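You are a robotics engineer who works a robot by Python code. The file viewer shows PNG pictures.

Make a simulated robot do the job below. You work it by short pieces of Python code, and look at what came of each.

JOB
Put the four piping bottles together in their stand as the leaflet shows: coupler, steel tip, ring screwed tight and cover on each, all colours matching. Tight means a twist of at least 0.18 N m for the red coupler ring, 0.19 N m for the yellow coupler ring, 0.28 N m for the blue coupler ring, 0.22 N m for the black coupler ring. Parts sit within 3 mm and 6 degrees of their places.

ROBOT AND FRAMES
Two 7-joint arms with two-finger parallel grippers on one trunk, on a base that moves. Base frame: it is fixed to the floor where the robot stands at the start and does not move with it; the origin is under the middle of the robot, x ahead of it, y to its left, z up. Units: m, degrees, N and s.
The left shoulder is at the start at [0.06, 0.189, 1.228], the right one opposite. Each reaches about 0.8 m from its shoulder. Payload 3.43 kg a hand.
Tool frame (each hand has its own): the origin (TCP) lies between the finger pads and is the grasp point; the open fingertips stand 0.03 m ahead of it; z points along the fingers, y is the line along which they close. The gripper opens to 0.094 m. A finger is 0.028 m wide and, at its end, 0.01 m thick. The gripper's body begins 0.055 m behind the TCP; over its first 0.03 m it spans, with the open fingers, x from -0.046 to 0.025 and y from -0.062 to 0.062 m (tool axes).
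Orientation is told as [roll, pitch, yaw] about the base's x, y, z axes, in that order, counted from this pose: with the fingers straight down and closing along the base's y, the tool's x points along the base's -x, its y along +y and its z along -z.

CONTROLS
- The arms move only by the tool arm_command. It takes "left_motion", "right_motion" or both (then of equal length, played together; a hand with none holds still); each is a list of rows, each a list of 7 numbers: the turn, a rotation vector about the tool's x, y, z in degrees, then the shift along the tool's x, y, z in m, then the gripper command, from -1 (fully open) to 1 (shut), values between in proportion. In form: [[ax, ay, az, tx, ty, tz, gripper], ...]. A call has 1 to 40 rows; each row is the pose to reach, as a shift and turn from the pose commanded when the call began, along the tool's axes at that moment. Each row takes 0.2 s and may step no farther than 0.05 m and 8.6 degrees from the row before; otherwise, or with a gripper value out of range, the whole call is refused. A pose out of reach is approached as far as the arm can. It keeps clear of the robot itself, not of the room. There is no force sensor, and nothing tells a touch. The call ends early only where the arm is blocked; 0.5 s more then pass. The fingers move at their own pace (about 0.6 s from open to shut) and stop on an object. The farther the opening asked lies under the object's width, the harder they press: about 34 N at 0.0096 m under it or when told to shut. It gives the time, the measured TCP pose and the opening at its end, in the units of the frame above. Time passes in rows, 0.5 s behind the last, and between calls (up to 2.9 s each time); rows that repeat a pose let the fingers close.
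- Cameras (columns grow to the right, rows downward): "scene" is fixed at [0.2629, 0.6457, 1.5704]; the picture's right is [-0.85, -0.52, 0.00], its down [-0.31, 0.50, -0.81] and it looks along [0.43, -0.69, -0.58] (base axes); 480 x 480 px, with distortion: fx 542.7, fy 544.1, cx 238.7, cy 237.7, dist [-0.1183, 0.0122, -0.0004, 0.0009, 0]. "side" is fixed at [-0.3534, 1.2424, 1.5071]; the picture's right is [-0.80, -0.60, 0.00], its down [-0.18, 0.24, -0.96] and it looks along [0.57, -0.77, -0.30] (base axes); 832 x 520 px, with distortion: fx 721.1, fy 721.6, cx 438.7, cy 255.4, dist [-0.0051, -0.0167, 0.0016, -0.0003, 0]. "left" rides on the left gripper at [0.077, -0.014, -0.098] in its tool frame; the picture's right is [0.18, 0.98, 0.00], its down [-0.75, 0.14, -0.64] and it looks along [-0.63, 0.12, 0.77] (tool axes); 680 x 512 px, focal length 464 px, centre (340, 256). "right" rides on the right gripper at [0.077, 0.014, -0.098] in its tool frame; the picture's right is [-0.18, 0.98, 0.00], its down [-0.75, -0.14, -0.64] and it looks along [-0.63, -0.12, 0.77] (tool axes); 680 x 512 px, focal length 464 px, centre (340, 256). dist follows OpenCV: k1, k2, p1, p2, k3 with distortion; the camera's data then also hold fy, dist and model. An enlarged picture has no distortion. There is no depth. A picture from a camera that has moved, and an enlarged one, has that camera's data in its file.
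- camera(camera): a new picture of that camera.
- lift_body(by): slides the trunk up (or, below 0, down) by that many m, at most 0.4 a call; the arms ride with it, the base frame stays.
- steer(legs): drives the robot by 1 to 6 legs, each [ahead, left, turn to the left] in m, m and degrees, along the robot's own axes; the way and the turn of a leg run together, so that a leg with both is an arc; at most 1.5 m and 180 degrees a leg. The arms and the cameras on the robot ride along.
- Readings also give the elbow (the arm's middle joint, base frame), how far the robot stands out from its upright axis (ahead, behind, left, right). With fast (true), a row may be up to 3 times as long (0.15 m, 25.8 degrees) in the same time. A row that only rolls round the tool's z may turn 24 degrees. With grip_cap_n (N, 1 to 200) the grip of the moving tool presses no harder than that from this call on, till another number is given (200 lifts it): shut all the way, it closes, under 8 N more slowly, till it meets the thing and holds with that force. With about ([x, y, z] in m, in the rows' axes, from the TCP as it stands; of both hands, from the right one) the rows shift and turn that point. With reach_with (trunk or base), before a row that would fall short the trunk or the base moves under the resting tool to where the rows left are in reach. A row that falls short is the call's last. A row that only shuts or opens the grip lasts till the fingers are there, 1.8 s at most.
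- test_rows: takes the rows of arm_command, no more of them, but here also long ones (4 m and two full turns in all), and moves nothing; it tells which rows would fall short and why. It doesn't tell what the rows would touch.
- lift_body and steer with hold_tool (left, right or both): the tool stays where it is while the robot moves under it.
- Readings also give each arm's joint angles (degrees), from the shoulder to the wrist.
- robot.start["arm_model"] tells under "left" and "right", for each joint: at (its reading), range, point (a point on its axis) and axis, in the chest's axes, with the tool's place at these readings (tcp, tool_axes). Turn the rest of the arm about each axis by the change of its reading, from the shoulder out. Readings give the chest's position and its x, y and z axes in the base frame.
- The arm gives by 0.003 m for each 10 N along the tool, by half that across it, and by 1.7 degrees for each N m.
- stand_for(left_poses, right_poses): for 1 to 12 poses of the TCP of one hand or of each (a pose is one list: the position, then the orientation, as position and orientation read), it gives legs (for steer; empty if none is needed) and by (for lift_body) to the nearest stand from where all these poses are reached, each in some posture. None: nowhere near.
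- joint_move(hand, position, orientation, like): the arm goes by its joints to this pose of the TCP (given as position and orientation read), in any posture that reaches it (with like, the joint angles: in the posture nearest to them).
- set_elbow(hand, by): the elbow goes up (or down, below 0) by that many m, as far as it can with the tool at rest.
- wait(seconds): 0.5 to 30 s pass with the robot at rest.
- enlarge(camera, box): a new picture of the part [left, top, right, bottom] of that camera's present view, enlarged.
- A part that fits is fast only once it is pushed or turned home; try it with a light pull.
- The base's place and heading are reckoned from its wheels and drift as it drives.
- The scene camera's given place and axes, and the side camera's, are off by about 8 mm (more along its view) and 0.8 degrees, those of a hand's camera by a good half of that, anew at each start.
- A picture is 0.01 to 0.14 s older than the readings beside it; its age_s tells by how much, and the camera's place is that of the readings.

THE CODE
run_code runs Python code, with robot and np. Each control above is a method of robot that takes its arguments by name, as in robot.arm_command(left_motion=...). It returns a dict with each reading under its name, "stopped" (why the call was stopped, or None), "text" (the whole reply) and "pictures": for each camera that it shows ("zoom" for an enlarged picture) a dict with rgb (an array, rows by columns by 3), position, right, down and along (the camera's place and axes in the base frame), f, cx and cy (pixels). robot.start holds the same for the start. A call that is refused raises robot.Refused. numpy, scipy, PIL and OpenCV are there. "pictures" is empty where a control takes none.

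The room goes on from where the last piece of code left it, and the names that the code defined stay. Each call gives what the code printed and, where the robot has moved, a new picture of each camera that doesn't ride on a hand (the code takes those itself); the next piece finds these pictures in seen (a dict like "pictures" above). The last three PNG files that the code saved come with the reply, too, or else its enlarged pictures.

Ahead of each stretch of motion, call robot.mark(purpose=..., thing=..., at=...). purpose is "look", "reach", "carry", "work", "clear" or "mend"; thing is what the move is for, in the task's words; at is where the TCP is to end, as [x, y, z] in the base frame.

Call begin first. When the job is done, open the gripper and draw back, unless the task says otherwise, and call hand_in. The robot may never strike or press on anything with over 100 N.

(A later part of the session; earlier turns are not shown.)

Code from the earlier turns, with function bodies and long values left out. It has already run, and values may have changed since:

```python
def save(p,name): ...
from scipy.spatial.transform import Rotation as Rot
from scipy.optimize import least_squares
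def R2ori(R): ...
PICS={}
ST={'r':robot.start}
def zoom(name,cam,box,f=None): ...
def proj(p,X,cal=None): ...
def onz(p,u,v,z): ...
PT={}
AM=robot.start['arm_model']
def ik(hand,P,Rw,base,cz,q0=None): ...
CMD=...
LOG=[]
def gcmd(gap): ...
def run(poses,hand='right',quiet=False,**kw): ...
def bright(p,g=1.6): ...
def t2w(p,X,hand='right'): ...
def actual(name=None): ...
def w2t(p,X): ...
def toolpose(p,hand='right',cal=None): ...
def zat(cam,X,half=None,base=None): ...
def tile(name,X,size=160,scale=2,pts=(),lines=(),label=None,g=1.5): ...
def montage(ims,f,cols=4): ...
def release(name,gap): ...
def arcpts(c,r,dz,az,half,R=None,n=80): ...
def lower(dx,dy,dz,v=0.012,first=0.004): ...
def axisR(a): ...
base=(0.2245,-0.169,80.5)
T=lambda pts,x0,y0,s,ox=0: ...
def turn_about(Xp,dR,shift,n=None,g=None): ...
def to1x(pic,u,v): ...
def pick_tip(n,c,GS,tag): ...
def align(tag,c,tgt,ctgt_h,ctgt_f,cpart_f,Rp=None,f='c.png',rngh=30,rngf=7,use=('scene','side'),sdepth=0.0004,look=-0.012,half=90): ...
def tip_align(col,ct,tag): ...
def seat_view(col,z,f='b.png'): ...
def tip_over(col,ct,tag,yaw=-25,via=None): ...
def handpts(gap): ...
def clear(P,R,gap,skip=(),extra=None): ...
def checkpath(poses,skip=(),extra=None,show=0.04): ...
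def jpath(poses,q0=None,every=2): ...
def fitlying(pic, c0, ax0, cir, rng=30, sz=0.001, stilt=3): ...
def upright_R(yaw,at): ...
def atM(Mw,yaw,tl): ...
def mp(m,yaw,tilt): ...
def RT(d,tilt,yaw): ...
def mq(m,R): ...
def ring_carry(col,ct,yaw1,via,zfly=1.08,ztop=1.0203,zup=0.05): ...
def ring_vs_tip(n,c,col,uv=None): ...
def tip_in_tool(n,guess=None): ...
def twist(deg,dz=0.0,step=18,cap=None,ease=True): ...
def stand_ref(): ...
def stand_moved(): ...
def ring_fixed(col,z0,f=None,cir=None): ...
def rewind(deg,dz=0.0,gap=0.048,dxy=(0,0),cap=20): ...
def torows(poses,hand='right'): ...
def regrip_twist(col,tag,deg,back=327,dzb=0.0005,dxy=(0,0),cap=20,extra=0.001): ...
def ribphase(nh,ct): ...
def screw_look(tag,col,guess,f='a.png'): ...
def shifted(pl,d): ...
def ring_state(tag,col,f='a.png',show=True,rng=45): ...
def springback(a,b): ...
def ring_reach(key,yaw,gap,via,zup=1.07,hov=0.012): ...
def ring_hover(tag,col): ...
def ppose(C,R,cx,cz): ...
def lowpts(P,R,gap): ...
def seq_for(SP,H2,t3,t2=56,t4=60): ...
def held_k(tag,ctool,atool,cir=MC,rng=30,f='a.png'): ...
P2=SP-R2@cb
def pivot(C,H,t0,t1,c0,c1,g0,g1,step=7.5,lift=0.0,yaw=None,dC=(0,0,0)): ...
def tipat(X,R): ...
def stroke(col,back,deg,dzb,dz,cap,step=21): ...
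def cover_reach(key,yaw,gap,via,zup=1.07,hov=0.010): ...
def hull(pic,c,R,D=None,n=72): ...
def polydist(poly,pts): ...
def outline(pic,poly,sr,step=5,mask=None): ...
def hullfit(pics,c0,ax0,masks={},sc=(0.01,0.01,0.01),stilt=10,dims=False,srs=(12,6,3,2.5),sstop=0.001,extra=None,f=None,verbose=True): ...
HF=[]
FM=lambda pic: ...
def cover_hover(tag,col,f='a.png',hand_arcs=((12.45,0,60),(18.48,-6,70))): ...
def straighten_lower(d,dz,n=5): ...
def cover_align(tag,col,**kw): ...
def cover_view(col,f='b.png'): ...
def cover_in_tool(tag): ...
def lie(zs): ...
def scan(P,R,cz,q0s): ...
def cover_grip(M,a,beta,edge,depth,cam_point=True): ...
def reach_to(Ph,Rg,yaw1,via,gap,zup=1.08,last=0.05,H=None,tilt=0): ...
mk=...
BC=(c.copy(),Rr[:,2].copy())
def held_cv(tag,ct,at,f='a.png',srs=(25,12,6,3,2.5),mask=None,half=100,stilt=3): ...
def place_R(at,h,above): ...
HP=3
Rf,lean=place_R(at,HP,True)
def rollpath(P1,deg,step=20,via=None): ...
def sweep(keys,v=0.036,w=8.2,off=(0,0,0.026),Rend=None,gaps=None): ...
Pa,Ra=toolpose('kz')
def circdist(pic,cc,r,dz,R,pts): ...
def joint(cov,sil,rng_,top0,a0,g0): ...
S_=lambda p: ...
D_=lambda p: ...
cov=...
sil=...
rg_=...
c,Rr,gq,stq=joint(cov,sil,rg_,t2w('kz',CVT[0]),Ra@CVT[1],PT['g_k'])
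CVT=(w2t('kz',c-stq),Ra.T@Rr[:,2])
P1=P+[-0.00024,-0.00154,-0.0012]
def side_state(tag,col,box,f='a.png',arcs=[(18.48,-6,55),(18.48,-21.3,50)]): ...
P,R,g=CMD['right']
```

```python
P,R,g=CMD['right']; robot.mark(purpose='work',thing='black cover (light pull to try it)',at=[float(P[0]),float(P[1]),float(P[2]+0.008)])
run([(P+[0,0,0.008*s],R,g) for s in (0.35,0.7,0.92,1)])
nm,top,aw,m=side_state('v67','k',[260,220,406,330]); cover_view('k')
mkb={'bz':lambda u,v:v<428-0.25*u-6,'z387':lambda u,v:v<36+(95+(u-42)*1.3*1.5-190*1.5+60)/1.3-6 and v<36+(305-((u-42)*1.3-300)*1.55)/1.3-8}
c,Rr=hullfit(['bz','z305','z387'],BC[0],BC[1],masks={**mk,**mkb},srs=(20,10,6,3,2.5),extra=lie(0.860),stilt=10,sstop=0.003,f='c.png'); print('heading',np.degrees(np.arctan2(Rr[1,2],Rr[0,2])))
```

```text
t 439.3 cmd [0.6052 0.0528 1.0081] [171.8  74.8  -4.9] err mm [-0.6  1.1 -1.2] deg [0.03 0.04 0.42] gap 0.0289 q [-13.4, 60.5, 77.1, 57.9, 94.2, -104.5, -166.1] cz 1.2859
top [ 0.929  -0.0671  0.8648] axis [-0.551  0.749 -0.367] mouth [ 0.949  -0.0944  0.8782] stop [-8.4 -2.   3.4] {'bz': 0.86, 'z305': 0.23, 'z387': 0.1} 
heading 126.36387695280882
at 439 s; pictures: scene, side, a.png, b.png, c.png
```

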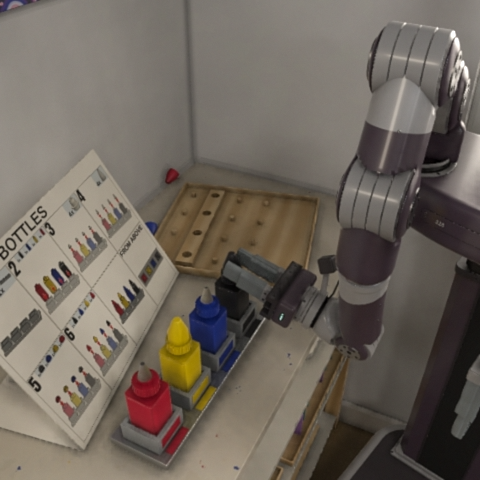

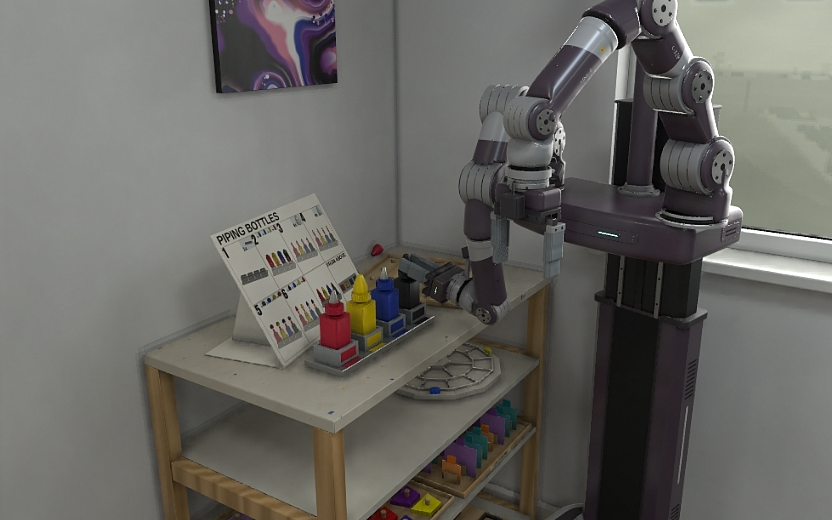

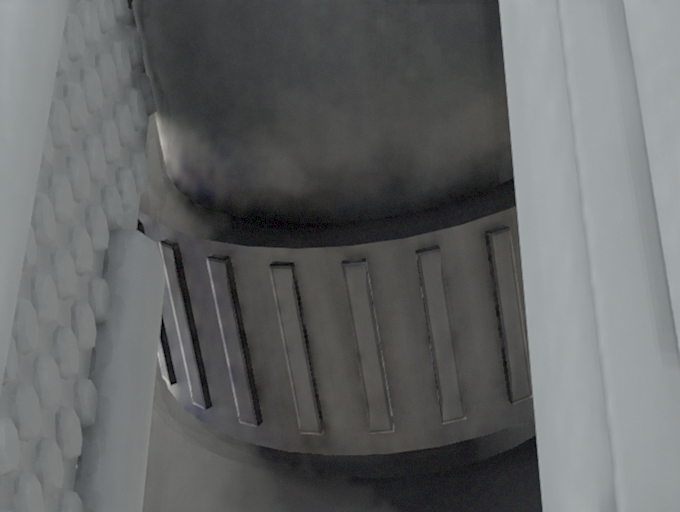

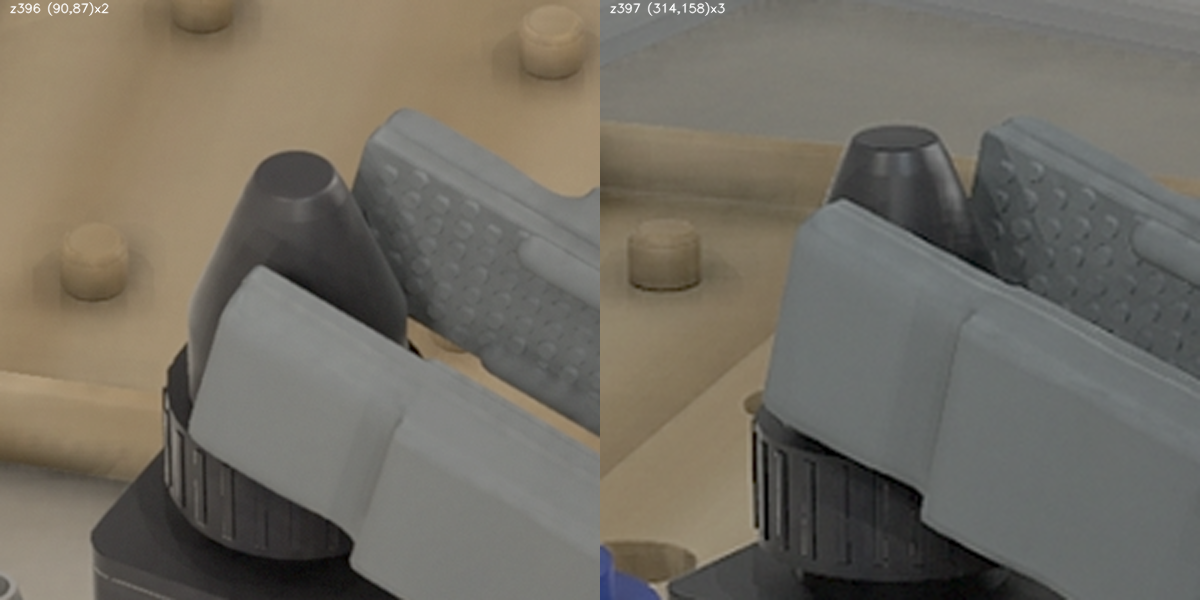

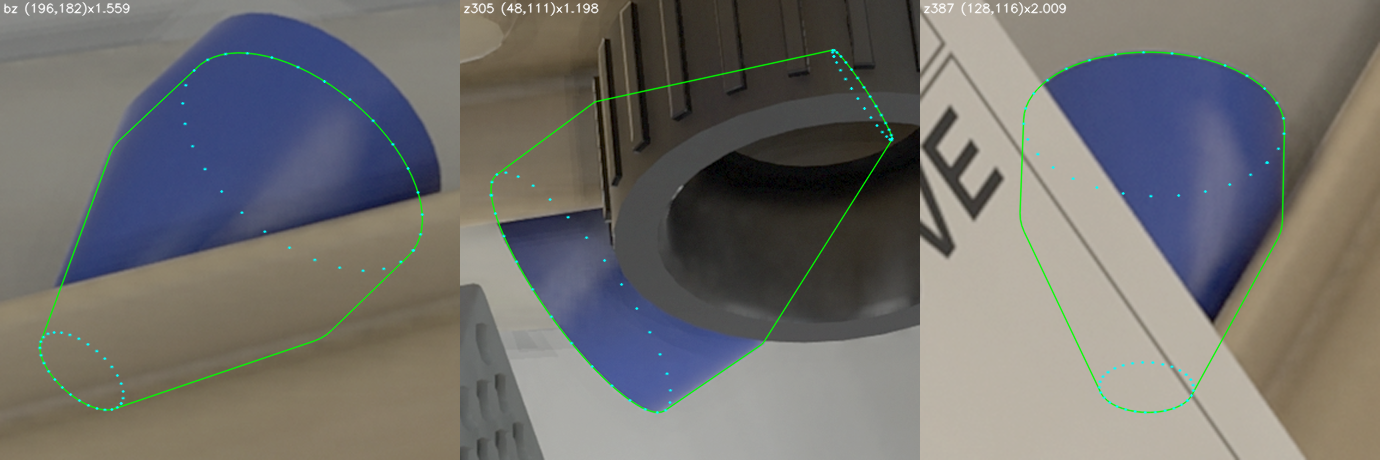

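```python
P,R,g=CMD['right']; run([(P-[0,0,0.0045*s],R,g) for s in (0.4,0.8,1)])
release('black cover',0.042)
BC=(np.array([0.9293,-0.0671,0.8648]),np.array([-0.548,0.751,-0.368]))
def ends_grip(top,a,hc,lean,lnear,zlow,roll=0):
    """fingers close along the heading hc on the cover's two ends; the near edge of the fingers lnear short of the point's centre"""
    R=RT(hc-90,lean,hc-90); R=R@Rot.from_euler('x',roll,degrees=True).as_matrix(); y=R[:,1]; Rc=axisR(a)
    X=np.concatenate([arcpts(top,0.00535,0,0,180,Rc),arcpts(top,0.01505,-0.0364,0,180,Rc)]); w=X@y; mid=(w.max()+w.min())/2
    f=np.array([np.cos(np.radians(hc-90)),np.sin(np.radians(hc-90)),0]); K=top-f*lnear; K[2]=zlow   # the low corner of the finger at the point
    P=K-R@np.array([0.014,0,0.0315]); P=P+y*(mid-P@y)
    print('width mm',round(np.ptp(w)*1000,1),'contacts in tool',((X[[w.argmax(),w.argmin()]]-P)@R*1000).round(1).tolist()); return P,R,np.ptp(w)
Pg,Rg,wd=ends_grip(*BC,115,6,0.0035,0.8625); lowpts(Pg,Rg,0.049)
Ph=Pg+[0,0,0.038]; P,R,g=CMD['right']; E0=P+R@np.array([0,0,0.026]); Eh=Ph+Rg@np.array([0,0,0.026])
for h1 in (4,6,8,10):
    pl=sweep([(0,0,0,HP,lean,HP+180),(*(E0+[0,0,0.05]),HP,lean-3,HP+180),(0.68,0.035,1.075,4,86,175),(0.765,-0.04,1.06,4,57,135),(0.82,-0.095,1.01,h1,26,85),(0.90,-0.09,0.955,h1+4,10,40),(*Eh,25,6,25)],Rend=Rg,gaps=[None,None,None,0.049,0.049,0.049,0.049])
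    txt=robot.test_rows(right_motion=torows(pl+[(Pg,Rg,0)]))['text']; print(h1,len(pl),txt[:130])
    if h1==6: checkpath(pl[4:]); checkpath(pl[:4]); jpath(pl,every=3)
```

```text
t 440.2 cmd [0.6052 0.0528 1.0036] [171.8  74.8  -4.9] err mm [-1.6  0.2  1.5] deg [ 0.21 -0.47  0.35] gap 0.0289 q [-13.4, 61.7, 76.7, 57.1, 94.3, -105.0, -165.9] cz 1.2869
t 440.8 cmd [0.6052 0.0528 1.0036] [171.8  74.8  -4.9] err mm [-1.4 -0.6 -0.7] deg [-0.08 -0.05 -0.1 ] gap 0.043 q [-13.7, 62.0, 76.4, 56.9, 94.8, -104.4, -166.4] cz 1.2865
width mm 41.6 contacts in tool [[7.6, 20.8, 25.5], [9.3, -20.8, 28.8]]
  finger low [ 0.9236 -0.0632  0.8625] body low [ 0.9362 -0.1374  0.9474] [ 0.025 -0.048 -0.055] {'table': 3, 'backwall': 52, 'leaflet': 58, 'trayparts': 45}
4 27 right hand would fall short: row 22, 23, 24, 25, 26, 27 (row 22: the arm can't take that pose from this posture; short by 0.009 m 
6 27 every row is in reach
clear mm {'k': (24, 1)} rows 23
clear mm {'b': (31, 0), 'k': (0, 0)} rows 4
0 [ -13.   59.   77.   59.   94. -104. -166.] step 3 
3 [  -5.   28.   82.   86.   82.  -93. -158.] step 9 
6 [  21.    9.   81.  103.   53.  -81. -146.] step 9 
9 [  45.    0.   76.  110.   30.  -66. -133.] step 7 
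12 [  61.   -1.   69.  109.   16.  -44. -117.] step 8 
15 [ 71.   4.  62. 102.   7. -22. -97.] step 7 
18 [ 74.  14.  57.  90.   3.  -4. -74.] step 7 
21 [ 74.  31.  44.  79.   2.  11. -51.] step 8 
24 [ 75.  53.  32.  59.   3.  28. -29.] step 10 
26 [ 75.  65.  25.  49.   3.  35. -22.] step 3 
8 27 right hand would fall short: row 22, 23, 24, 25, 26, 27, 28 (row 22: the arm can't take that pose from this posture; short by 0.00
10 27 right hand would fall short: row 22, 23, 24, 25, 26, 27, 28 (row 22: the arm can't take that pose from this posture; short by 0.00
at 441 s; pictures: scene, side
```

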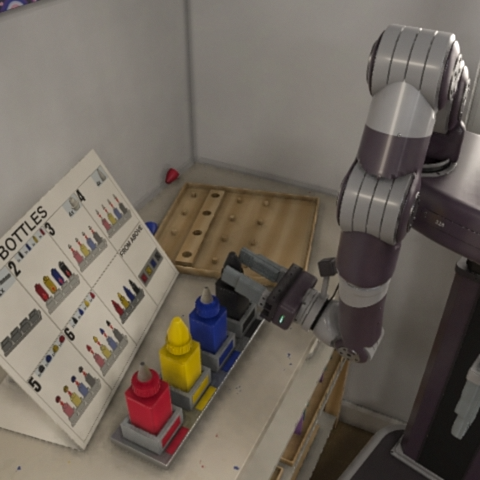

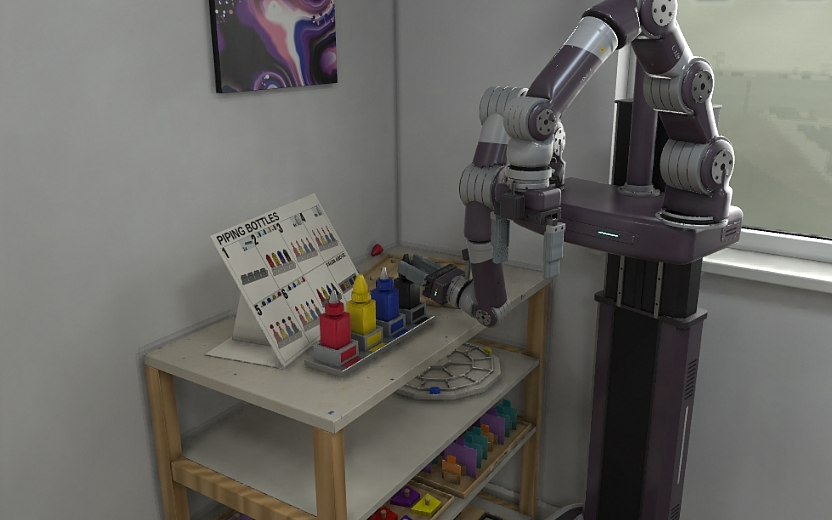

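```python
h1=6
pl=sweep([(0,0,0,HP,lean,HP+180),(*(E0+[0,0,0.05]),HP,lean-3,HP+180),(0.68,0.035,1.075,4,86,175),(0.765,-0.04,1.06,4,57,135),(0.82,-0.095,1.01,h1,26,85),(0.90,-0.09,0.955,h1+4,10,40),(*Eh,25,6,25)],Rend=Rg,gaps=[None,None,None,0.049,0.049,0.049,0.049])
robot.mark(purpose='reach',thing='blue cover (fallen behind the tray)',at=[float(v) for v in Pg])
run(pl)
actual('v68'); n=zat('right',BC[0]-BC[1]*0.018,100,'v68'); save(bright(PICS[n],1.4),'a.png'); save(bright(PICS['v68'],1.4),'b.png'); print(n)
def cover_done(col,f='c.png'):
    g=PT['g_'+col]; n1=zat('scene',g+[0,0,.01]); n2=zat('side',g+[0,0,.01]); c,R=hullfit([n1,n2],g+[0,0,0.0304],[0,0,1],srs=(6,4,3,2.5),stilt=2,masks={p:(lambda u,v,p=p:v<proj(p,g-[0,0,0.004])[1]) for p in (n1,n2)})
    montage([tile(n1,g+[0,0,.005],320,1.5),tile(n2,g+[0,0,.005],210,2.28)]+HF[0],f); return c
cover_done('k')
```

```text
t 446.7 cmd [ 0.9436 -0.0809  0.9333] [ 0. -6. 25.] err mm [-1.   0.3 -1.7] deg [-0.08  0.4   0.11] gap 0.0487 q [74.7, 64.8, 26.2, 47.9, 3.4, 35.7, -21.9] cz 1.2867
z398
top [0.6335 0.0554 1.0275] axis [ 0.016 -0.017  1.   ] mouth [0.6329 0.056  0.9911] stop [-0.  0. -0.] {'z399': 0.4, 'z400': 0.39}
at 447 s; pictures: scene, side, a.png, b.png, c.png
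```

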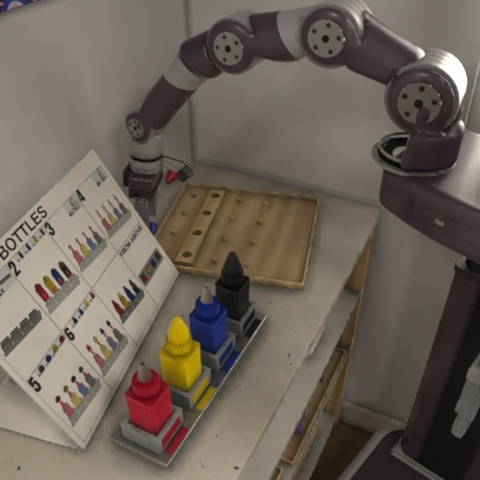

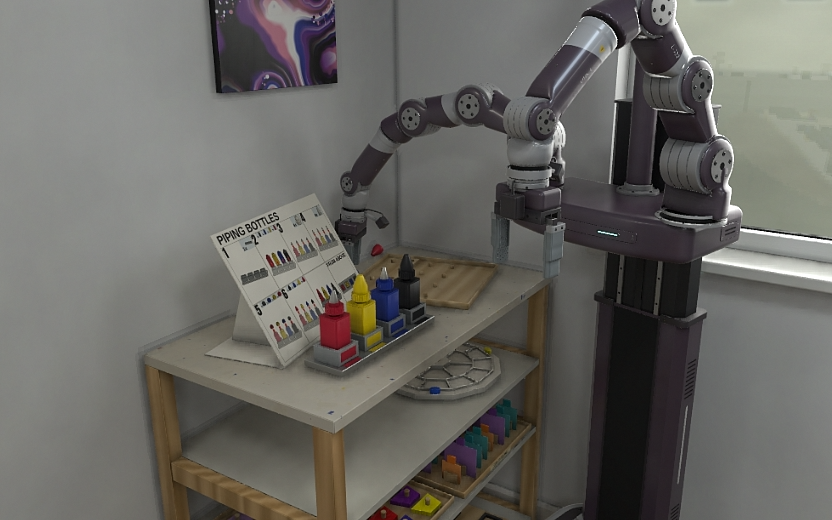

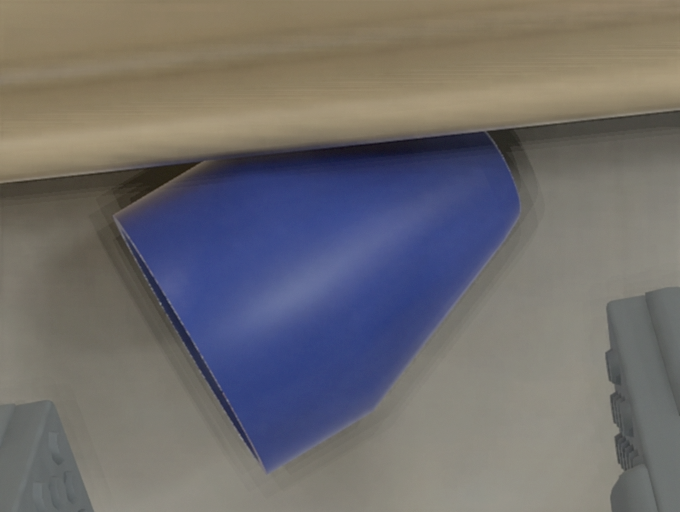

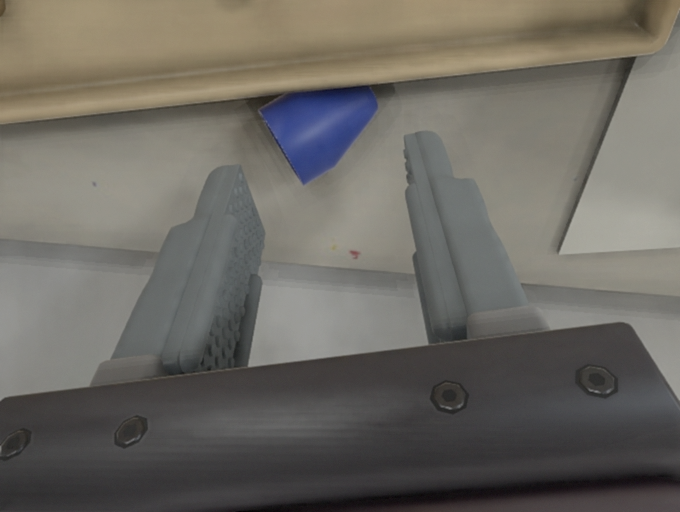

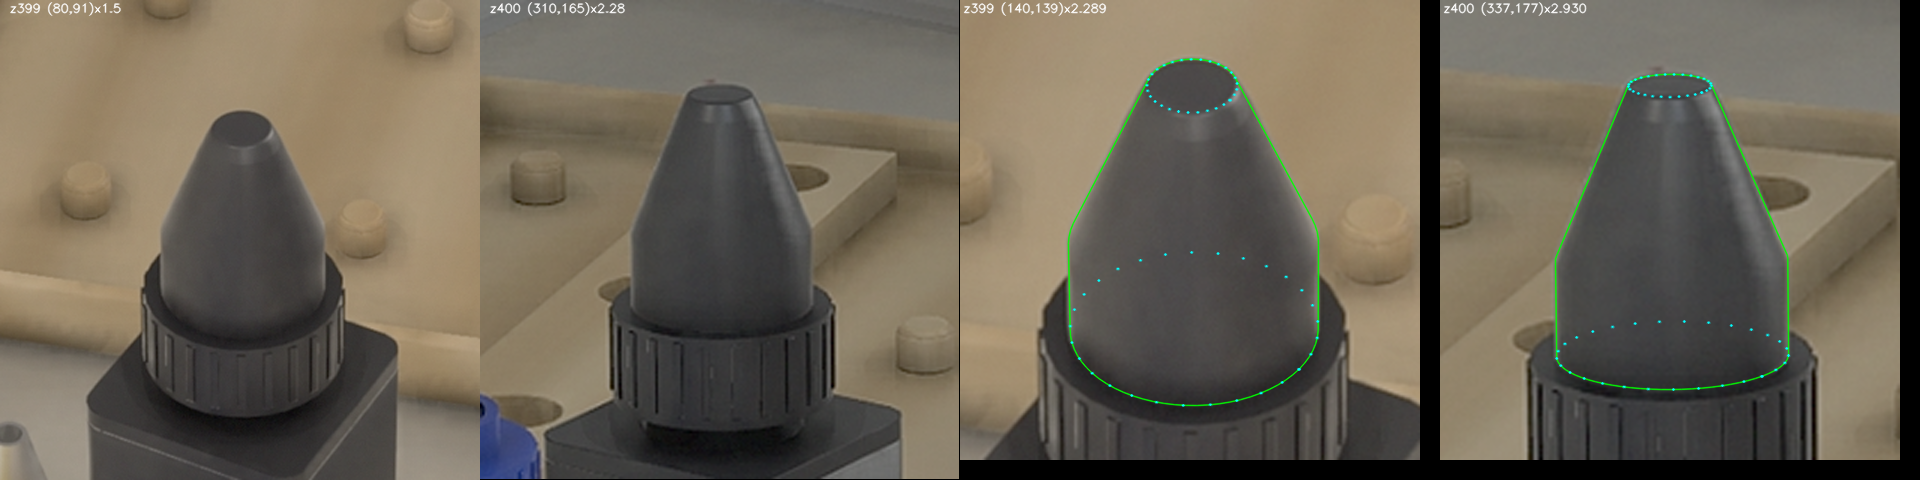

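```python
import inspect
save(PICS['v68'],'a.png'); save(PICS['z398'],'b.png')
print(BC, Pg, CMD['right'])
```

```text
(array([ 0.9293, -0.0671,  0.8648]), array([-0.548,  0.751, -0.368])) [ 0.9436 -0.0809  0.8953] [array([ 0.9436, -0.0809,  0.9333]), array([[-0.9013, -0.4226,  0.0947],
       [-0.4203,  0.9063,  0.0442],
       [-0.1045,  0.    , -0.9945]]), -0.042553191489361764]
at 447 s; pictures: a.png, b.png
```

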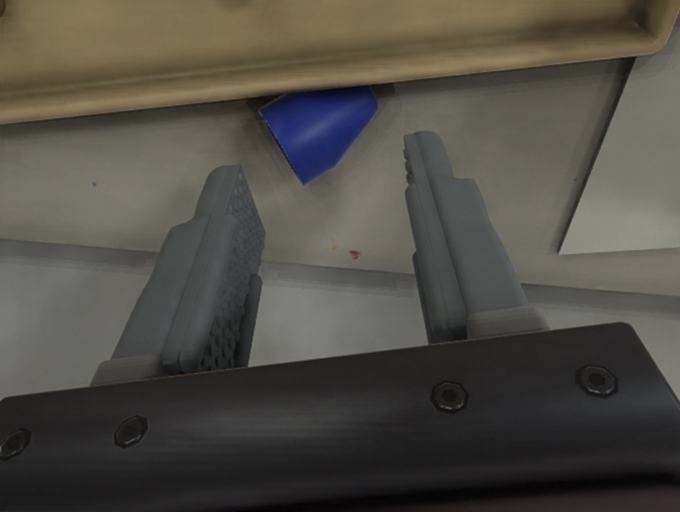

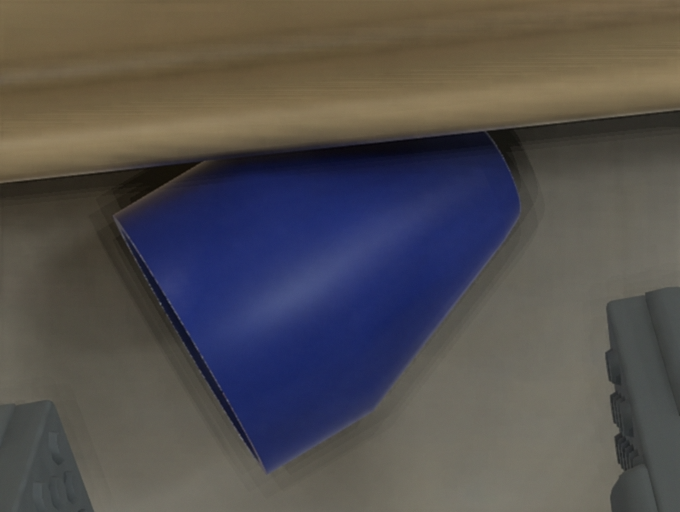

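```python
c,Rc=hullfit(['z398'],BC[0],BC[1],masks={'z398':lambda u,v:v>183-0.107*u+6},sc=(0.004,0.004,0.004),stilt=8,srs=(40,25,12,6,3,2.5),extra=lie(0.860),f='a.png')
for z in (0.872,0.875,0.877):
    print(z,[onz('z398',uv,z).round(4) for uv in ((0,183),(680,110))])
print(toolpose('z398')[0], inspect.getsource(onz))
BC2=(c,Rc[:,2])
P2,R2,w2=ends_grip(*BC2,115,6,0.0035,0.8625); print(P2,Pg)
```

```text
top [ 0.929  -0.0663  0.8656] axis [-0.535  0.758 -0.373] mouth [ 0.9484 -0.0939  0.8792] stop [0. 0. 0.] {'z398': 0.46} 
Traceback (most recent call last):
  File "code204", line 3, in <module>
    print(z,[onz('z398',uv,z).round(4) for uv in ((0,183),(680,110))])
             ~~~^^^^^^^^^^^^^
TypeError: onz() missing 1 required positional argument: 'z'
at 447 s; pictures: a.png
```

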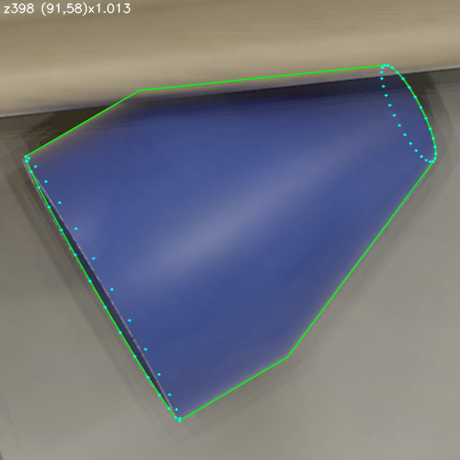

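```python
for z in (0.872,0.875,0.877):
    print(z,[onz('z398',*uv,z).round(4) for uv in ((0,183),(680,110))])
print(toolpose('z398')[0])
BC2=(c,Rc[:,2])
P2,R2,w2=ends_grip(*BC2,115,6,0.0035,0.8625); print(P2,Pg)
A,B=[onz('z398',*uv,0.875) for uv in ((0,183),(680,110))]; u=(B-A)/np.linalg.norm(B-A); nrm=np.array([u[1],-u[0],0]); print('rim dir',np.degrees(np.arctan2(u[1],u[0])),nrm)
for gap in (0.049,0.0416):
    Q,nf=handpts(gap); X=Q[:nf]@R2.T+P2; d=(X-A)@nrm
    m=X[:,2]<0.885
    for s in (1,-1):
        mm=m&(Q[:nf,1]*s>0); print(gap,s,'min dist to rim',d[mm].min().round(4),'low',X[mm][:,2].min().round(4))
print('top dist',(c-A)@nrm)
```

```text
0.872 [array([ 0.939 , -0.1154,  0.872 ]), array([ 0.9158, -0.0518,  0.872 ])]
0.875 [array([ 0.9373, -0.1151,  0.875 ]), array([ 0.9146, -0.0528,  0.875 ])]
0.877 [array([ 0.9362, -0.1148,  0.877 ]), array([ 0.9138, -0.0534,  0.877 ])]
[ 0.9425 -0.0792  0.9324]
width mm 41.6 contacts in tool [[7.8, 20.8, 24.5], [10.0, -20.8, 27.6]]
[ 0.9433 -0.0802  0.8953] [ 0.9436 -0.0809  0.8953]
rim dir 110.06382295767203 [0.9393 0.3431 0.    ]
0.049 1 min dist to rim 0.0018 low 0.8625
0.049 -1 min dist to rim 0.0069 low 0.8625
0.0416 1 min dist to rim 0.0021 low 0.8625
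0.0416 -1 min dist to rim 0.0066 low 0.8625
top dist 0.00889712796730849
at 447 s; pictures: none, as the robot has not moved
```

```python
Pa,Ra=toolpose('z398'); d=P2-Pa+nrm*0.0005; print(d)
robot.mark(purpose='reach',thing='blue cover',at=[float(x) for x in P2])
lower(d[0],d[1],-d[2],v=0.012,first=0.006)
Pa,Ra=actual('v69'); print(Pa,P2,(Pa-P2)@nrm)
n=zat('right',t2w('v69',[0.005,0,0.024]),150,'v69'); save(PICS[n],'a.png'); print(n)
n2=zat('scene',BC2[0]+[0.01,-0.01,0.01]); save(bright(PICS[n2],1.4),'b.png')
```

```text
[ 0.0012 -0.0008 -0.0371]
t 448.8 cmd [ 0.9449 -0.0818  0.8962] [ 0. -6. 25.] err mm [-1.2  2.  -1.8] deg [-0.04  0.31  0.21] gap 0.0487 q [74.7, 72.1, 24.4, 43.2, 3.5, 34.8, -22.2] cz 1.2867
[ 0.9446 -0.0791  0.8953] [ 0.9433 -0.0802  0.8953] 0.0015798351445256448
z401
at 449 s; pictures: scene, side, a.png, b.png
```

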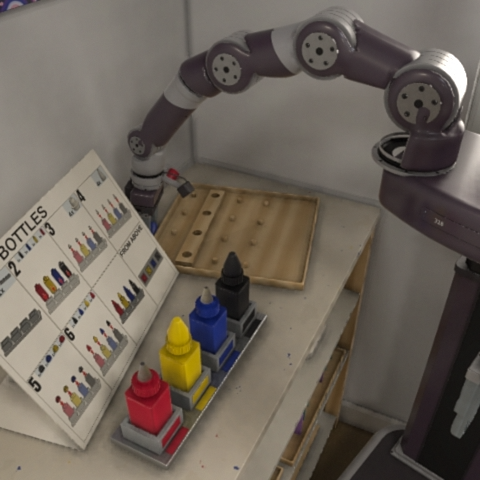

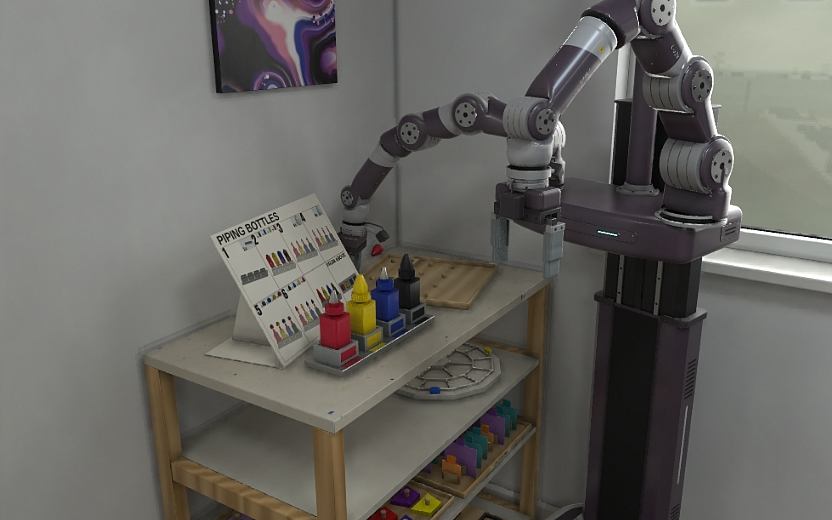

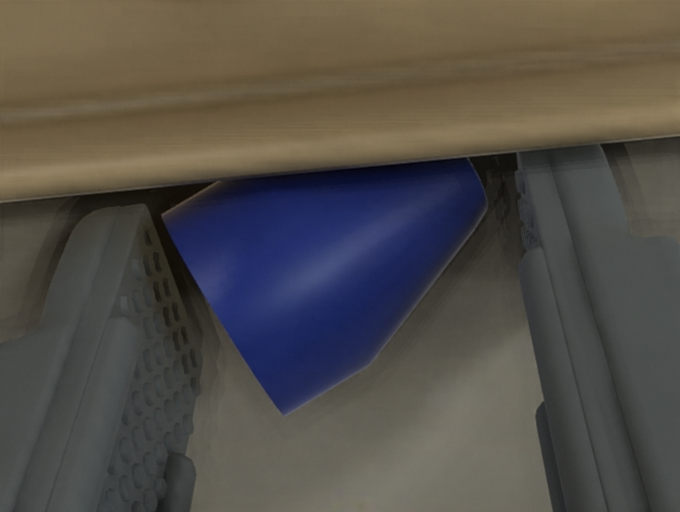

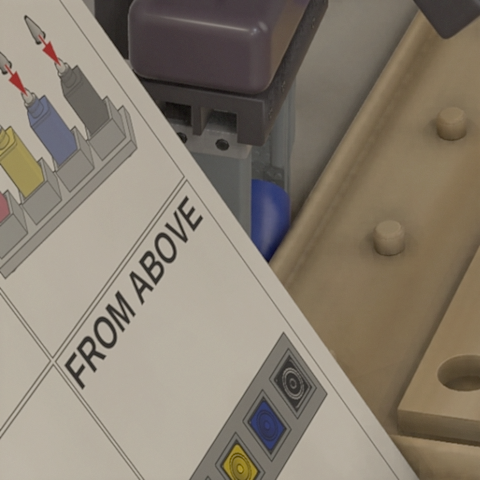

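```python
c,Rc=hullfit(['z401'],BC2[0],BC2[1],masks={'z401':lambda u,v:(v>203-0.1*u+6)&(u>150+ (v-200)*0.25)&(u<510)},sc=(0.003,0.003,0.003),stilt=5,srs=(25,12,6,3,2.5),extra=lie(0.860),f='a.png')
X=np.concatenate([arcpts(c,0.00535,0,0,180,Rc),arcpts(c,0.01505,-0.0364,0,180,Rc)]); Pa,Ra=toolpose('z401'); Xt=(X-Pa)@Ra*1000
print(Xt[Xt[:,1].argmax()],Xt[Xt[:,1].argmin()], w2t('z401',c)*1000, Ra.T@Rc[:,2])
```

```text
top [ 0.929  -0.0664  0.8658] axis [-0.555  0.752 -0.356] mouth [ 0.9492 -0.0937  0.8787] stop [ 0.  0. -0.] {'z401': 0.38} 
[ 8.9138 20.2307 24.4641] [ 10.9365 -21.2979  27.9677] [11.6573 18.0802 28.5226] [0.218  0.9156 0.3378]
at 449 s; pictures: a.png
```

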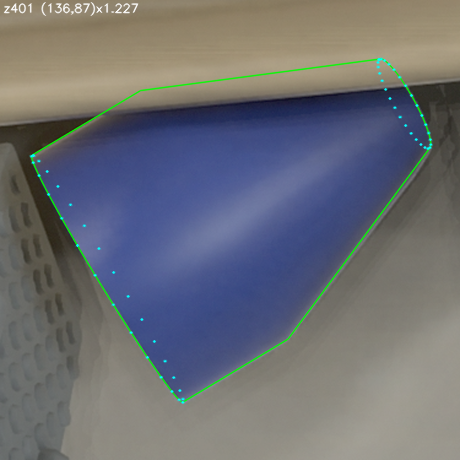

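```python
P,R,g=CMD['right']; P1=P+R[:,0]*0.0015-R[:,1]*0.0005+[0,0,-0.0007]
run([(P1,R,gcmd(0.046)),(P1,R,gcmd(0.046))][:1]+[(P1,R,1.0)],grip_cap_n=14)
actual('v70'); n=zat('right',t2w('v70',[0.005,0,0.024]),150,'v70'); save(PICS[n],'a.png'); print(n)
```

```text
t 450.0 cmd [ 0.9437 -0.0828  0.8953] [ 0. -6. 25.] err mm [-1.2  1.4 -2.2] deg [-0.04  0.31  0.21] gap 0.0408 q [74.9, 71.9, 24.7, 43.5, 3.6, 34.4, -22.4] cz 1.2867
z403
at 450 s; pictures: scene, side, a.png
```

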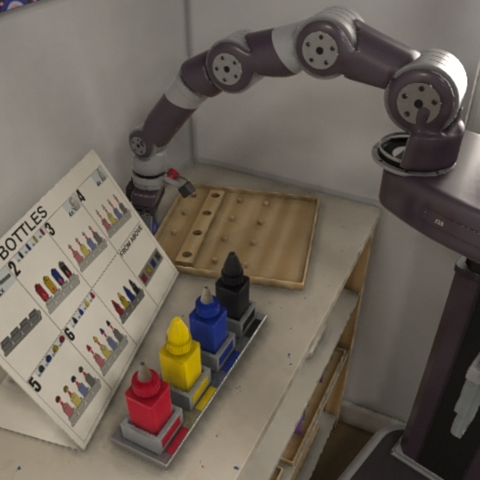

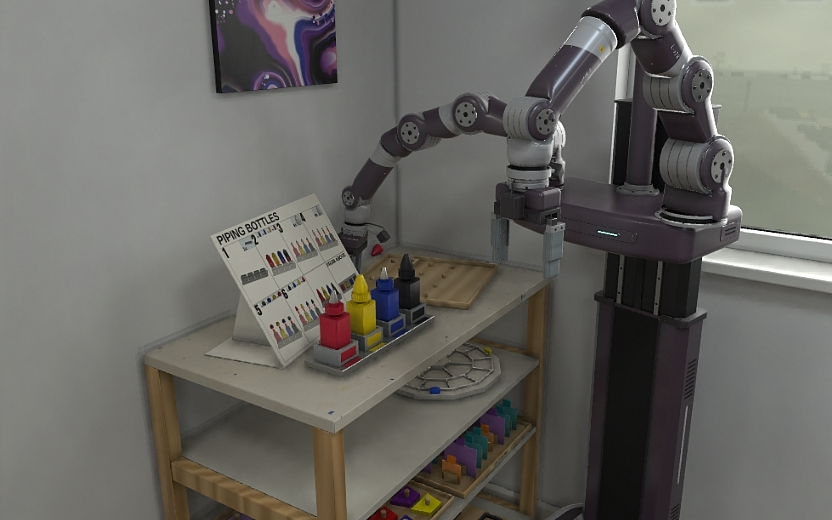

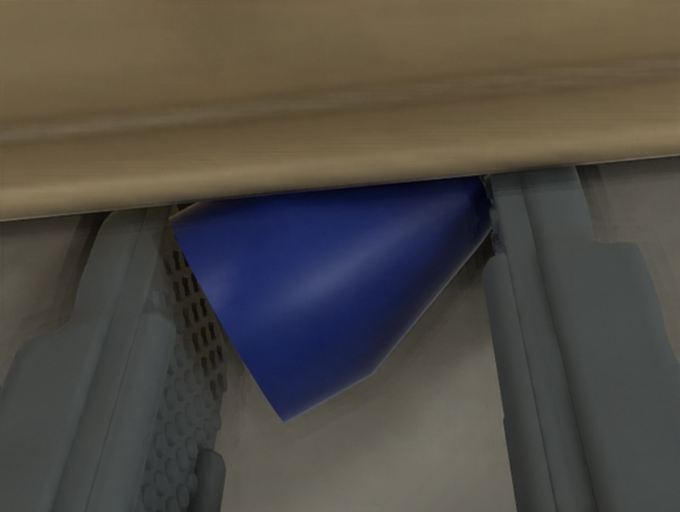

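```python
for l in LOG[-40:]:
    print(l[1].round(3), R2ori(l[2]).round(0), l[5], l[6][2])
```

```text
[ 0.75  -0.123  0.907] [   0.  -17. -145.] [72.6, 63.1, 16.2, 91.5, -17.6, 25.6, 169.8] 1.2983
[ 0.751 -0.125  0.905] [   0.  -17. -145.] [72.8, 63.4, 16.2, 91.1, -17.8, 25.5, 169.7] 1.2988
[ 0.722 -0.145  0.902] [   0.   61. -145.] [115.0, 78.1, 29.8, 102.7, -58.0, -74.8, 150.4] 1.3041
[ 0.722 -0.145  0.896] [   0.   61. -145.] [114.7, 79.0, 29.7, 101.9, -57.8, -74.8, 150.6] 1.3041
[ 0.722 -0.145  0.896] [   0.   61. -145.] [114.9, 79.0, 29.7, 101.8, -57.9, -74.7, 150.5] 1.3041
[ 0.736 -0.134  0.929] [ -0.   0. -70.] [78.9, 48.4, 29.8, 101.8, -29.6, 0.0, 100.5] 1.3032
[ 0.736 -0.134  0.901] [ -0.   0. -70.] [79.3, 49.7, 38.4, 92.0, -29.1, 0.0, 99.8] 1.3032
[ 0.736 -0.134  0.901] [ -0.   0. -70.] [79.4, 49.8, 38.2, 92.1, -29.1, 0.0, 99.7] 1.3032
[0.633 0.055 1.034] [ 0.  0. 80.] [38.0, 47.4, -8.3, 139.0, 0.5, 2.0, -38.2] 1.3004
[0.633 0.057 1.017] [ 0.  0. 80.] [37.8, 50.0, -7.3, 137.2, 0.4, 0.2, -37.8] 1.2995
[0.633 0.056 1.016] [   0.    0. -123.] [37.6, 44.2, 4.1, 131.4, 97.9, -0.1, 67.5] 1.2994
[0.633 0.057 1.013] [   0.    0. -123.] [37.6, 44.5, 3.3, 132.1, 120.1, -0.1, 45.5] 1.2949
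[0.633 0.057 1.011] [   0.    0. -123.] [37.9, 45.7, 0.6, 133.6, 133.7, 0.1, 31.6] 1.2914
[0.634 0.057 1.009] [  0.   0. -25.] [37.6, 42.9, 8.3, 128.8, 71.1, 0.2, -3.5] 1.2954
[0.634 0.058 1.009] [  0.   0. -47.] [37.8, 46.0, 2.6, 131.6, 81.1, 0.4, 7.8] 1.2954
[0.634 0.058 1.009] [  0.   0. -47.] [37.9, 42.9, 8.3, 128.7, 81.5, 0.3, 7.9] 1.2954
[ 0.662 -0.258  0.942] [ 0.  0. 21.] [106.3, 27.1, 53.2, 99.5, -38.4, 0.5, -8.0] 1.2845
[ 0.662 -0.258  0.901] [ 0.  0. 21.] [106.2, 28.6, 65.6, 85.6, -38.5, 0.4, -7.8] 1.2845
[ 0.662 -0.258  0.901] [ 0.  0. 21.] [106.5, 28.9, 65.3, 85.9, -38.6, -0.1, -8.0] 1.2845
[0.616 0.226 1.038] [  0.   0. -25.] [18.3, 43.6, 8.7, 99.6, 0.5, 28.3, 86.5] 1.2821
[0.619 0.223 1.033] [  2.   0. -25.] [19.2, 43.1, 9.7, 101.0, 1.5, 24.7, 84.6] 1.2821
[0.618 0.224 1.029] [  2.   0. -25.] [18.9, 43.6, 9.9, 100.6, 1.5, 24.4, 84.9] 1.2821
[0.618 0.224 1.021] [  2.   0. -25.] [19.0, 44.2, 10.1, 100.3, 1.8, 23.9, 84.6] 1.2838
[0.618 0.224 1.03 ] [  2.   0. -25.] [18.9, 43.5, 9.9, 100.5, 1.3, 24.5, 85.5] 1.282
[0.618 0.224 1.025] [  2.   0. -25.] [18.8, 44.1, 10.1, 100.2, 0.8, 24.3, 86.2] 1.2821
[0.618 0.224 1.025] [  2.   0. -25.] [18.8, 44.3, 10.2, 100.1, 0.8, 24.1, 86.1] 1.2819
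[ 0.864 -0.275  0.938] [  0.  -2. 171.] [97.4, 64.2, 9.7, 76.5, -1.1, 31.7, 172.7] 1.2826
[ 0.864 -0.275  0.908] [  0.  -2. 171.] [97.0, 69.3, 9.9, 72.5, -1.0, 30.3, 172.9] 1.2826
[ 0.864 -0.275  0.908] [  0.  -2. 171.] [97.0, 69.3, 9.9, 72.5, -1.1, 30.5, 173.0] 1.2826
[ 0.861 -0.275  0.928] [  0.  -2. 171.] [97.1, 65.6, 10.3, 75.4, -1.1, 30.7, 172.9] 1.2826
[ 0.8  -0.13  1.02] [  2.  -1. 111.] [79.0, 39.4, 20.2, 99.2, 1.1, 23.4, -111.0] 1.2895
[0.605 0.055 1.017] [172.  75.  -5.] [-13.5, 57.6, 78.1, 59.7, 94.2, -104.4, -166.3] 1.2871
[0.605 0.053 1.009] [172.  75.  -5.] [-13.5, 59.7, 77.4, 58.3, 94.3, -104.5, -166.3] 1.2871
[0.605 0.053 1.   ] [172.  75.  -5.] [-13.1, 62.2, 76.5, 56.6, 94.0, -105.4, -166.2] 1.2866
[0.605 0.053 1.008] [172.  75.  -5.] [-13.4, 60.5, 77.1, 57.9, 94.2, -104.5, -166.1] 1.2859
[0.605 0.053 1.004] [172.  75.  -5.] [-13.4, 61.7, 76.7, 57.1, 94.3, -105.0, -165.9] 1.2869
[0.605 0.053 1.004] [172.  75.  -5.] [-13.7, 62.0, 76.4, 56.9, 94.8, -104.4, -166.4] 1.2865
[ 0.944 -0.081  0.933] [ 0. -6. 25.] [74.7, 64.8, 26.2, 47.9, 3.4, 35.7, -21.9] 1.2867
[ 0.945 -0.082  0.896] [ 0. -6. 25.] [74.7, 72.1, 24.4, 43.2, 3.5, 34.8, -22.2] 1.2867
[ 0.944 -0.083  0.895] [ 0. -6. 25.] [74.9, 71.9, 24.7, 43.5, 3.6, 34.4, -22.4] 1.2867
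at 450 s; pictures: none, as the robot has not moved
```

```python
print('table back edge',[onz('v68',*uv,0.860).round(4) for uv in ((0,240),(320,266),(670,295))],[onz('v68',*uv,0.860).round(4) for uv in ((0,254),(320,282),(670,309))])
print('plate',[onz('v68',*uv,0.861).round(4) for uv in ((560,254),(635,57),(680,247))])
c,Rc=hullfit(['z403'],c,Rc[:,2],masks={'z403':lambda u,v:(v>222-0.095*u+6)&(u>165+ (v-200)*0.25)&(u<480)},sc=(0.003,0.003,0.003),stilt=5,srs=(12,6,3,2.5),extra=lie(0.860),f='a.png')
Pa,Ra=toolpose('z403'); ctB=w2t('z403',c); atB=Ra.T@Rc[:,2]; print(ctB,atB)
def relay(Cn,hd,theta,c0,a0):
    """commanded pose that lays the held cover with its middle at Cn, heading hd, turned by theta about its own axis"""
    P,R,g=CMD['right']; m0=c0-a0*0.018; D=Rot.from_euler('z',hd-np.degrees(np.arctan2(a0[1],a0[0])),degrees=True).as_matrix()@Rot.from_rotvec(a0*np.radians(theta)).as_matrix()
    m1=np.array([Cn[0],Cn[1],m0[2]]); return m1+D@(P-m0),D@R,m1+D@(c0-m0),D@a0
for th in (0,-10,-15):
    P3,R3,c3,a3=relay((0.973,-0.112),155,th,c,Rc[:,2]); print(th,P3,R2ori(R3).round(1),R3[:,2]); lowpts(P3,R3,0.048)
    Q,nf=handpts(0.048); X=Q[:nf]@R3.T+P3; print('  rim',((X-A)@nrm)[X[:,2]<0.88].min())
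    print(ik('right',P3,R3,base,1.2867,np.array(ST['r']['right_joint angles'])))
M3=c3-a3*0.0364
for beta in (21,25):
    P4,R4,mt,at=cover_grip(M3,a3,beta,0.003,0.007,False); print(beta,P4,R2ori(R4).round(1),mt,at); lowpts(P4,R4,0.044)
    Q,nf=handpts(0.044); X=Q[:nf]@R4.T+P4; print('  rim',((X-A)@nrm)[X[:,2]<0.88].min())
    print(ik('right',P4,R4,base,1.2867,np.array([76,70,25,45,0,20,-150.])))
```

```text
table back edge [array([ 1.0405, -0.2126,  0.86  ]), array([ 1.0248, -0.0632,  0.86  ]), array([1.0047, 0.1327, 0.86  ])] [array([ 1.0506, -0.215 ,  0.86  ]), array([ 1.0368, -0.0605,  0.86  ]), array([1.0156, 0.1424, 0.86  ])]
plate [array([0.9887, 0.0515, 0.861 ]), array([0.8955, 0.0201, 0.861 ]), array([0.9707, 0.1078, 0.861 ])]
top [ 0.9274 -0.0666  0.8656] axis [-0.543  0.771 -0.333] mouth [ 0.9472 -0.0946  0.8777] stop [-0.  0.  0.] {'z403': 0.4} 
[0.0105 0.019  0.0271] [0.1957 0.9285 0.3156]
0 [ 0.9798 -0.1108  0.8953] [ 0.  -6.  54.8] [ 0.0602  0.0854 -0.9945]
  finger low [ 0.9541 -0.1057  0.8625] body low [ 1.0014 -0.1635  0.9474] [ 0.025 -0.048 -0.055] {'table': 3, 'backwall': 15, 'trayparts': 45}
  rim 0.01229741034810436
(array([ 79.0467,  88.4276,   9.7552,  28.957 ,   6.2518,  49.471 , -57.2919]), np.float64(5.3161087487816025e-05))
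-10 [ 0.9782 -0.1141  0.8957] [  1.4 -15.3  57.9] [ 0.1191  0.2371 -0.9642]
  finger low [ 1.0037 -0.1359  0.8608] body low [ 0.9997 -0.1728  0.9409] [ 0.025 -0.048 -0.055] {'table': 1, 'backwall': 20, 'trayparts': 40}
  rim 0.010934101996857449
(array([ 82.6915,  82.5756,  18.0146,  30.4138,  20.1241,  44.3203, -74.1784]), np.float64(0.0003678998310005885))
-15 [ 0.9775 -0.1157  0.8956] [  2.  -20.   59.4] [ 0.1442  0.3119 -0.9391]
  finger low [ 1.0048 -0.1342  0.8601] body low [ 0.9991 -0.177   0.9371] [ 0.025 -0.048 -0.055] {'table': 0, 'backwall': 23, 'trayparts': 37}
  rim 0.010311880627457604
(array([ 84.5556,  82.4391,  16.7558,  34.1639,  28.1035,  42.8361, -83.9744]), np.float64(0.0012388656276529682))
21 [ 0.9664 -0.1089  0.8946] [  0.  21. 155.] [0.017  0.     0.0246] [-0.9996 -0.     -0.0268]
  finger low [ 0.9554 -0.1281  0.8602] body low [ 0.918  -0.0643  0.9295] [-0.046 -0.02  -0.055] {'table': 0, 'backwall': 21, 'leaflet': 48, 'trayparts': 27}
  rim 0.002576901130899473
(array([  72.8536,   67.1481,   34.896 ,   41.2545,  -31.5586,   21.8011, -119.4394]), np.float64(7.977993884801719e-05))
25 [ 0.9653 -0.1084  0.893 ] [  0.  25. 155.] [0.017  0.     0.0248] [-0.9953 -0.     -0.0964]
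  finger low [ 0.9565 -0.1286  0.8586] body low [ 0.9149 -0.0628  0.9234] [-0.046 -0.02  -0.055] {'table': -1, 'backwall': 31, 'leaflet': 43, 'trayparts': 21}
  rim -0.005625241462051638
(array([  71.9148,   64.1846,   42.7378,   37.0769,  -43.3964,   19.9839, -107.358 ]), np.float64(0.0014091284097436016))
at 450 s; pictures: a.png
```

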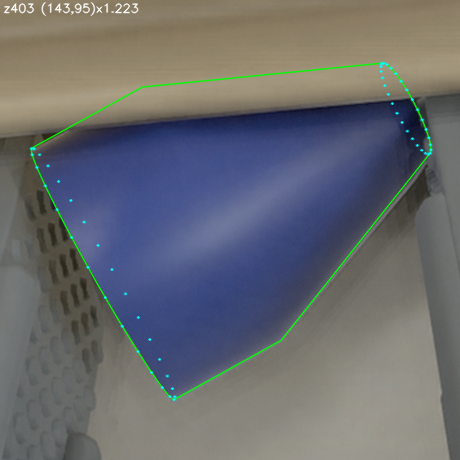

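```python
qk=np.array([-13.4, 61.7, 76.7, 57.1, 94.3, -105.0, -165.9])
print(AM['right']['range'])
for col in 'br':
  for h in (0,8,16,25,35):
    for lean in (90,97,104):
        R=RT(h,lean,h); m=PT['g_'+col]+[0,0,0.002]; P=m-R@np.array([0.012,0,0.022])
        q,e=ik('right',P,R,base,1.2867,qk); cl=clear(P,R,0.03,skip=(col,)); print(col,h,lean,q.round(0),round(e,1),{k:round(v*1000) for k,v in cl.items() if v<0.03})
```

```text
[[-129.0, 129.0], [-18.0, 155.0], [-26.0, 95.0], [2.0, 147.0], [-164.0, 164.0], [-115.0, 55.0], [-172.0, 172.0]]
b 0 90 [-129.  146.   -8.  147.    7.  -25. -172.] 180.8 {}
b 0 97 [-129.  155.  -26.  141.  -57.   16. -128.] 168.1 {'table': 20}
b 0 104 [-129.  103.   73.   70.  -21.   42. -172.] 166.8 {'table': 6}
b 8 90 [-129.  145.   -3.  147.   11.  -32. -172.] 167.1 {}
b 8 97 [-129.  155.  -26.  141.  -65.   18. -119.] 148.2 {'table': 20}
b 8 104 [-129.  108.   64.   79.  -27.   38. -163.] 147.3 {'table': 6}
b 16 90 [-129.  145.    0.  147.   14.  -38. -172.] 154.9 {}
b 16 97 [-129.  121.   38.  106.  -56.   23. -128.] 128.3 {'table': 20}
b 16 104 [-129.  111.   59.   83.  -33.   36. -155.] 127.7 {'table': 6, 'k': 29}
b 25 90 [-129.  146.    3.  147.   17.  -44. -172.] 143.6 {'k': 29}
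b 25 97 [-129.  146.   -3.  147.   14.  -31. -172.] 152.7 {'table': 20, 'k': 26}
b 25 104 [-129.  102.   76.   70.  -34.   42. -155.] 105.7 {'table': 6, 'k': 23}
b 35 90 [-129.  148.    5.  147.   21.  -50. -172.] 134.7 {'k': 19}
b 35 97 [-129.  147.    1.  147.   19.  -40. -172.] 144.8 {'table': 20, 'k': 12}
b 35 104 [-129.  149.   -9.  127.  -59.   30. -123.] 81.4 {'table': 6, 'k': 8}
r 0 90 [-129.  155.   21.  129.   32.  -63. -172.] 293.1 {}
r 0 97 [-129.  155.   18.  131.   31.  -59. -172.] 301.9 {'table': 20}
r 0 104 [-129.  155.   16.  133.   30.  -56. -172.] 311.3 {'table': 6}
r 8 90 [-129.  155.   22.  129.   34.  -64. -172.] 279.0 {}
r 8 97 [-129.  155.   19.  131.   33.  -61. -172.] 287.9 {'table': 20}
r 8 104 [-129.  155.   17.  132.   32.  -58. -172.] 297.5 {'table': 6}
r 16 90 [-129.  155.   23.  128.   36.  -66. -172.] 265.7 {}
r 16 97 [-129.  155.   20.  130.   35.  -63. -172.] 274.7 {'table': 20}
r 16 104 [-129.  155.   18.  132.   35.  -60. -172.] 284.4 {'table': 6, 'y': 29}
r 25 90 [-129.  155.   25.  128.   38.  -68. -172.] 251.9 {'y': 29}
r 25 97 [-129.  155.   22.  130.   37.  -65. -172.] 260.9 {'table': 20, 'y': 26}
r 25 104 [-129.  155.   20.  131.   37.  -61. -172.] 270.7 {'table': 6, 'y': 23}
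r 35 90 [-129.  155.   27.  126.   40.  -70. -172.] 238.3 {'y': 19}
r 35 97 [-129.  155.   24.  129.   40.  -66. -172.] 247.2 {'table': 20, 'y': 12}
r 35 104 [-129.  155.   21.  130.   40.  -63. -172.] 257.0 {'table': 6, 'y': 8}
at 450 s; pictures: none, as the robot has not moved
```

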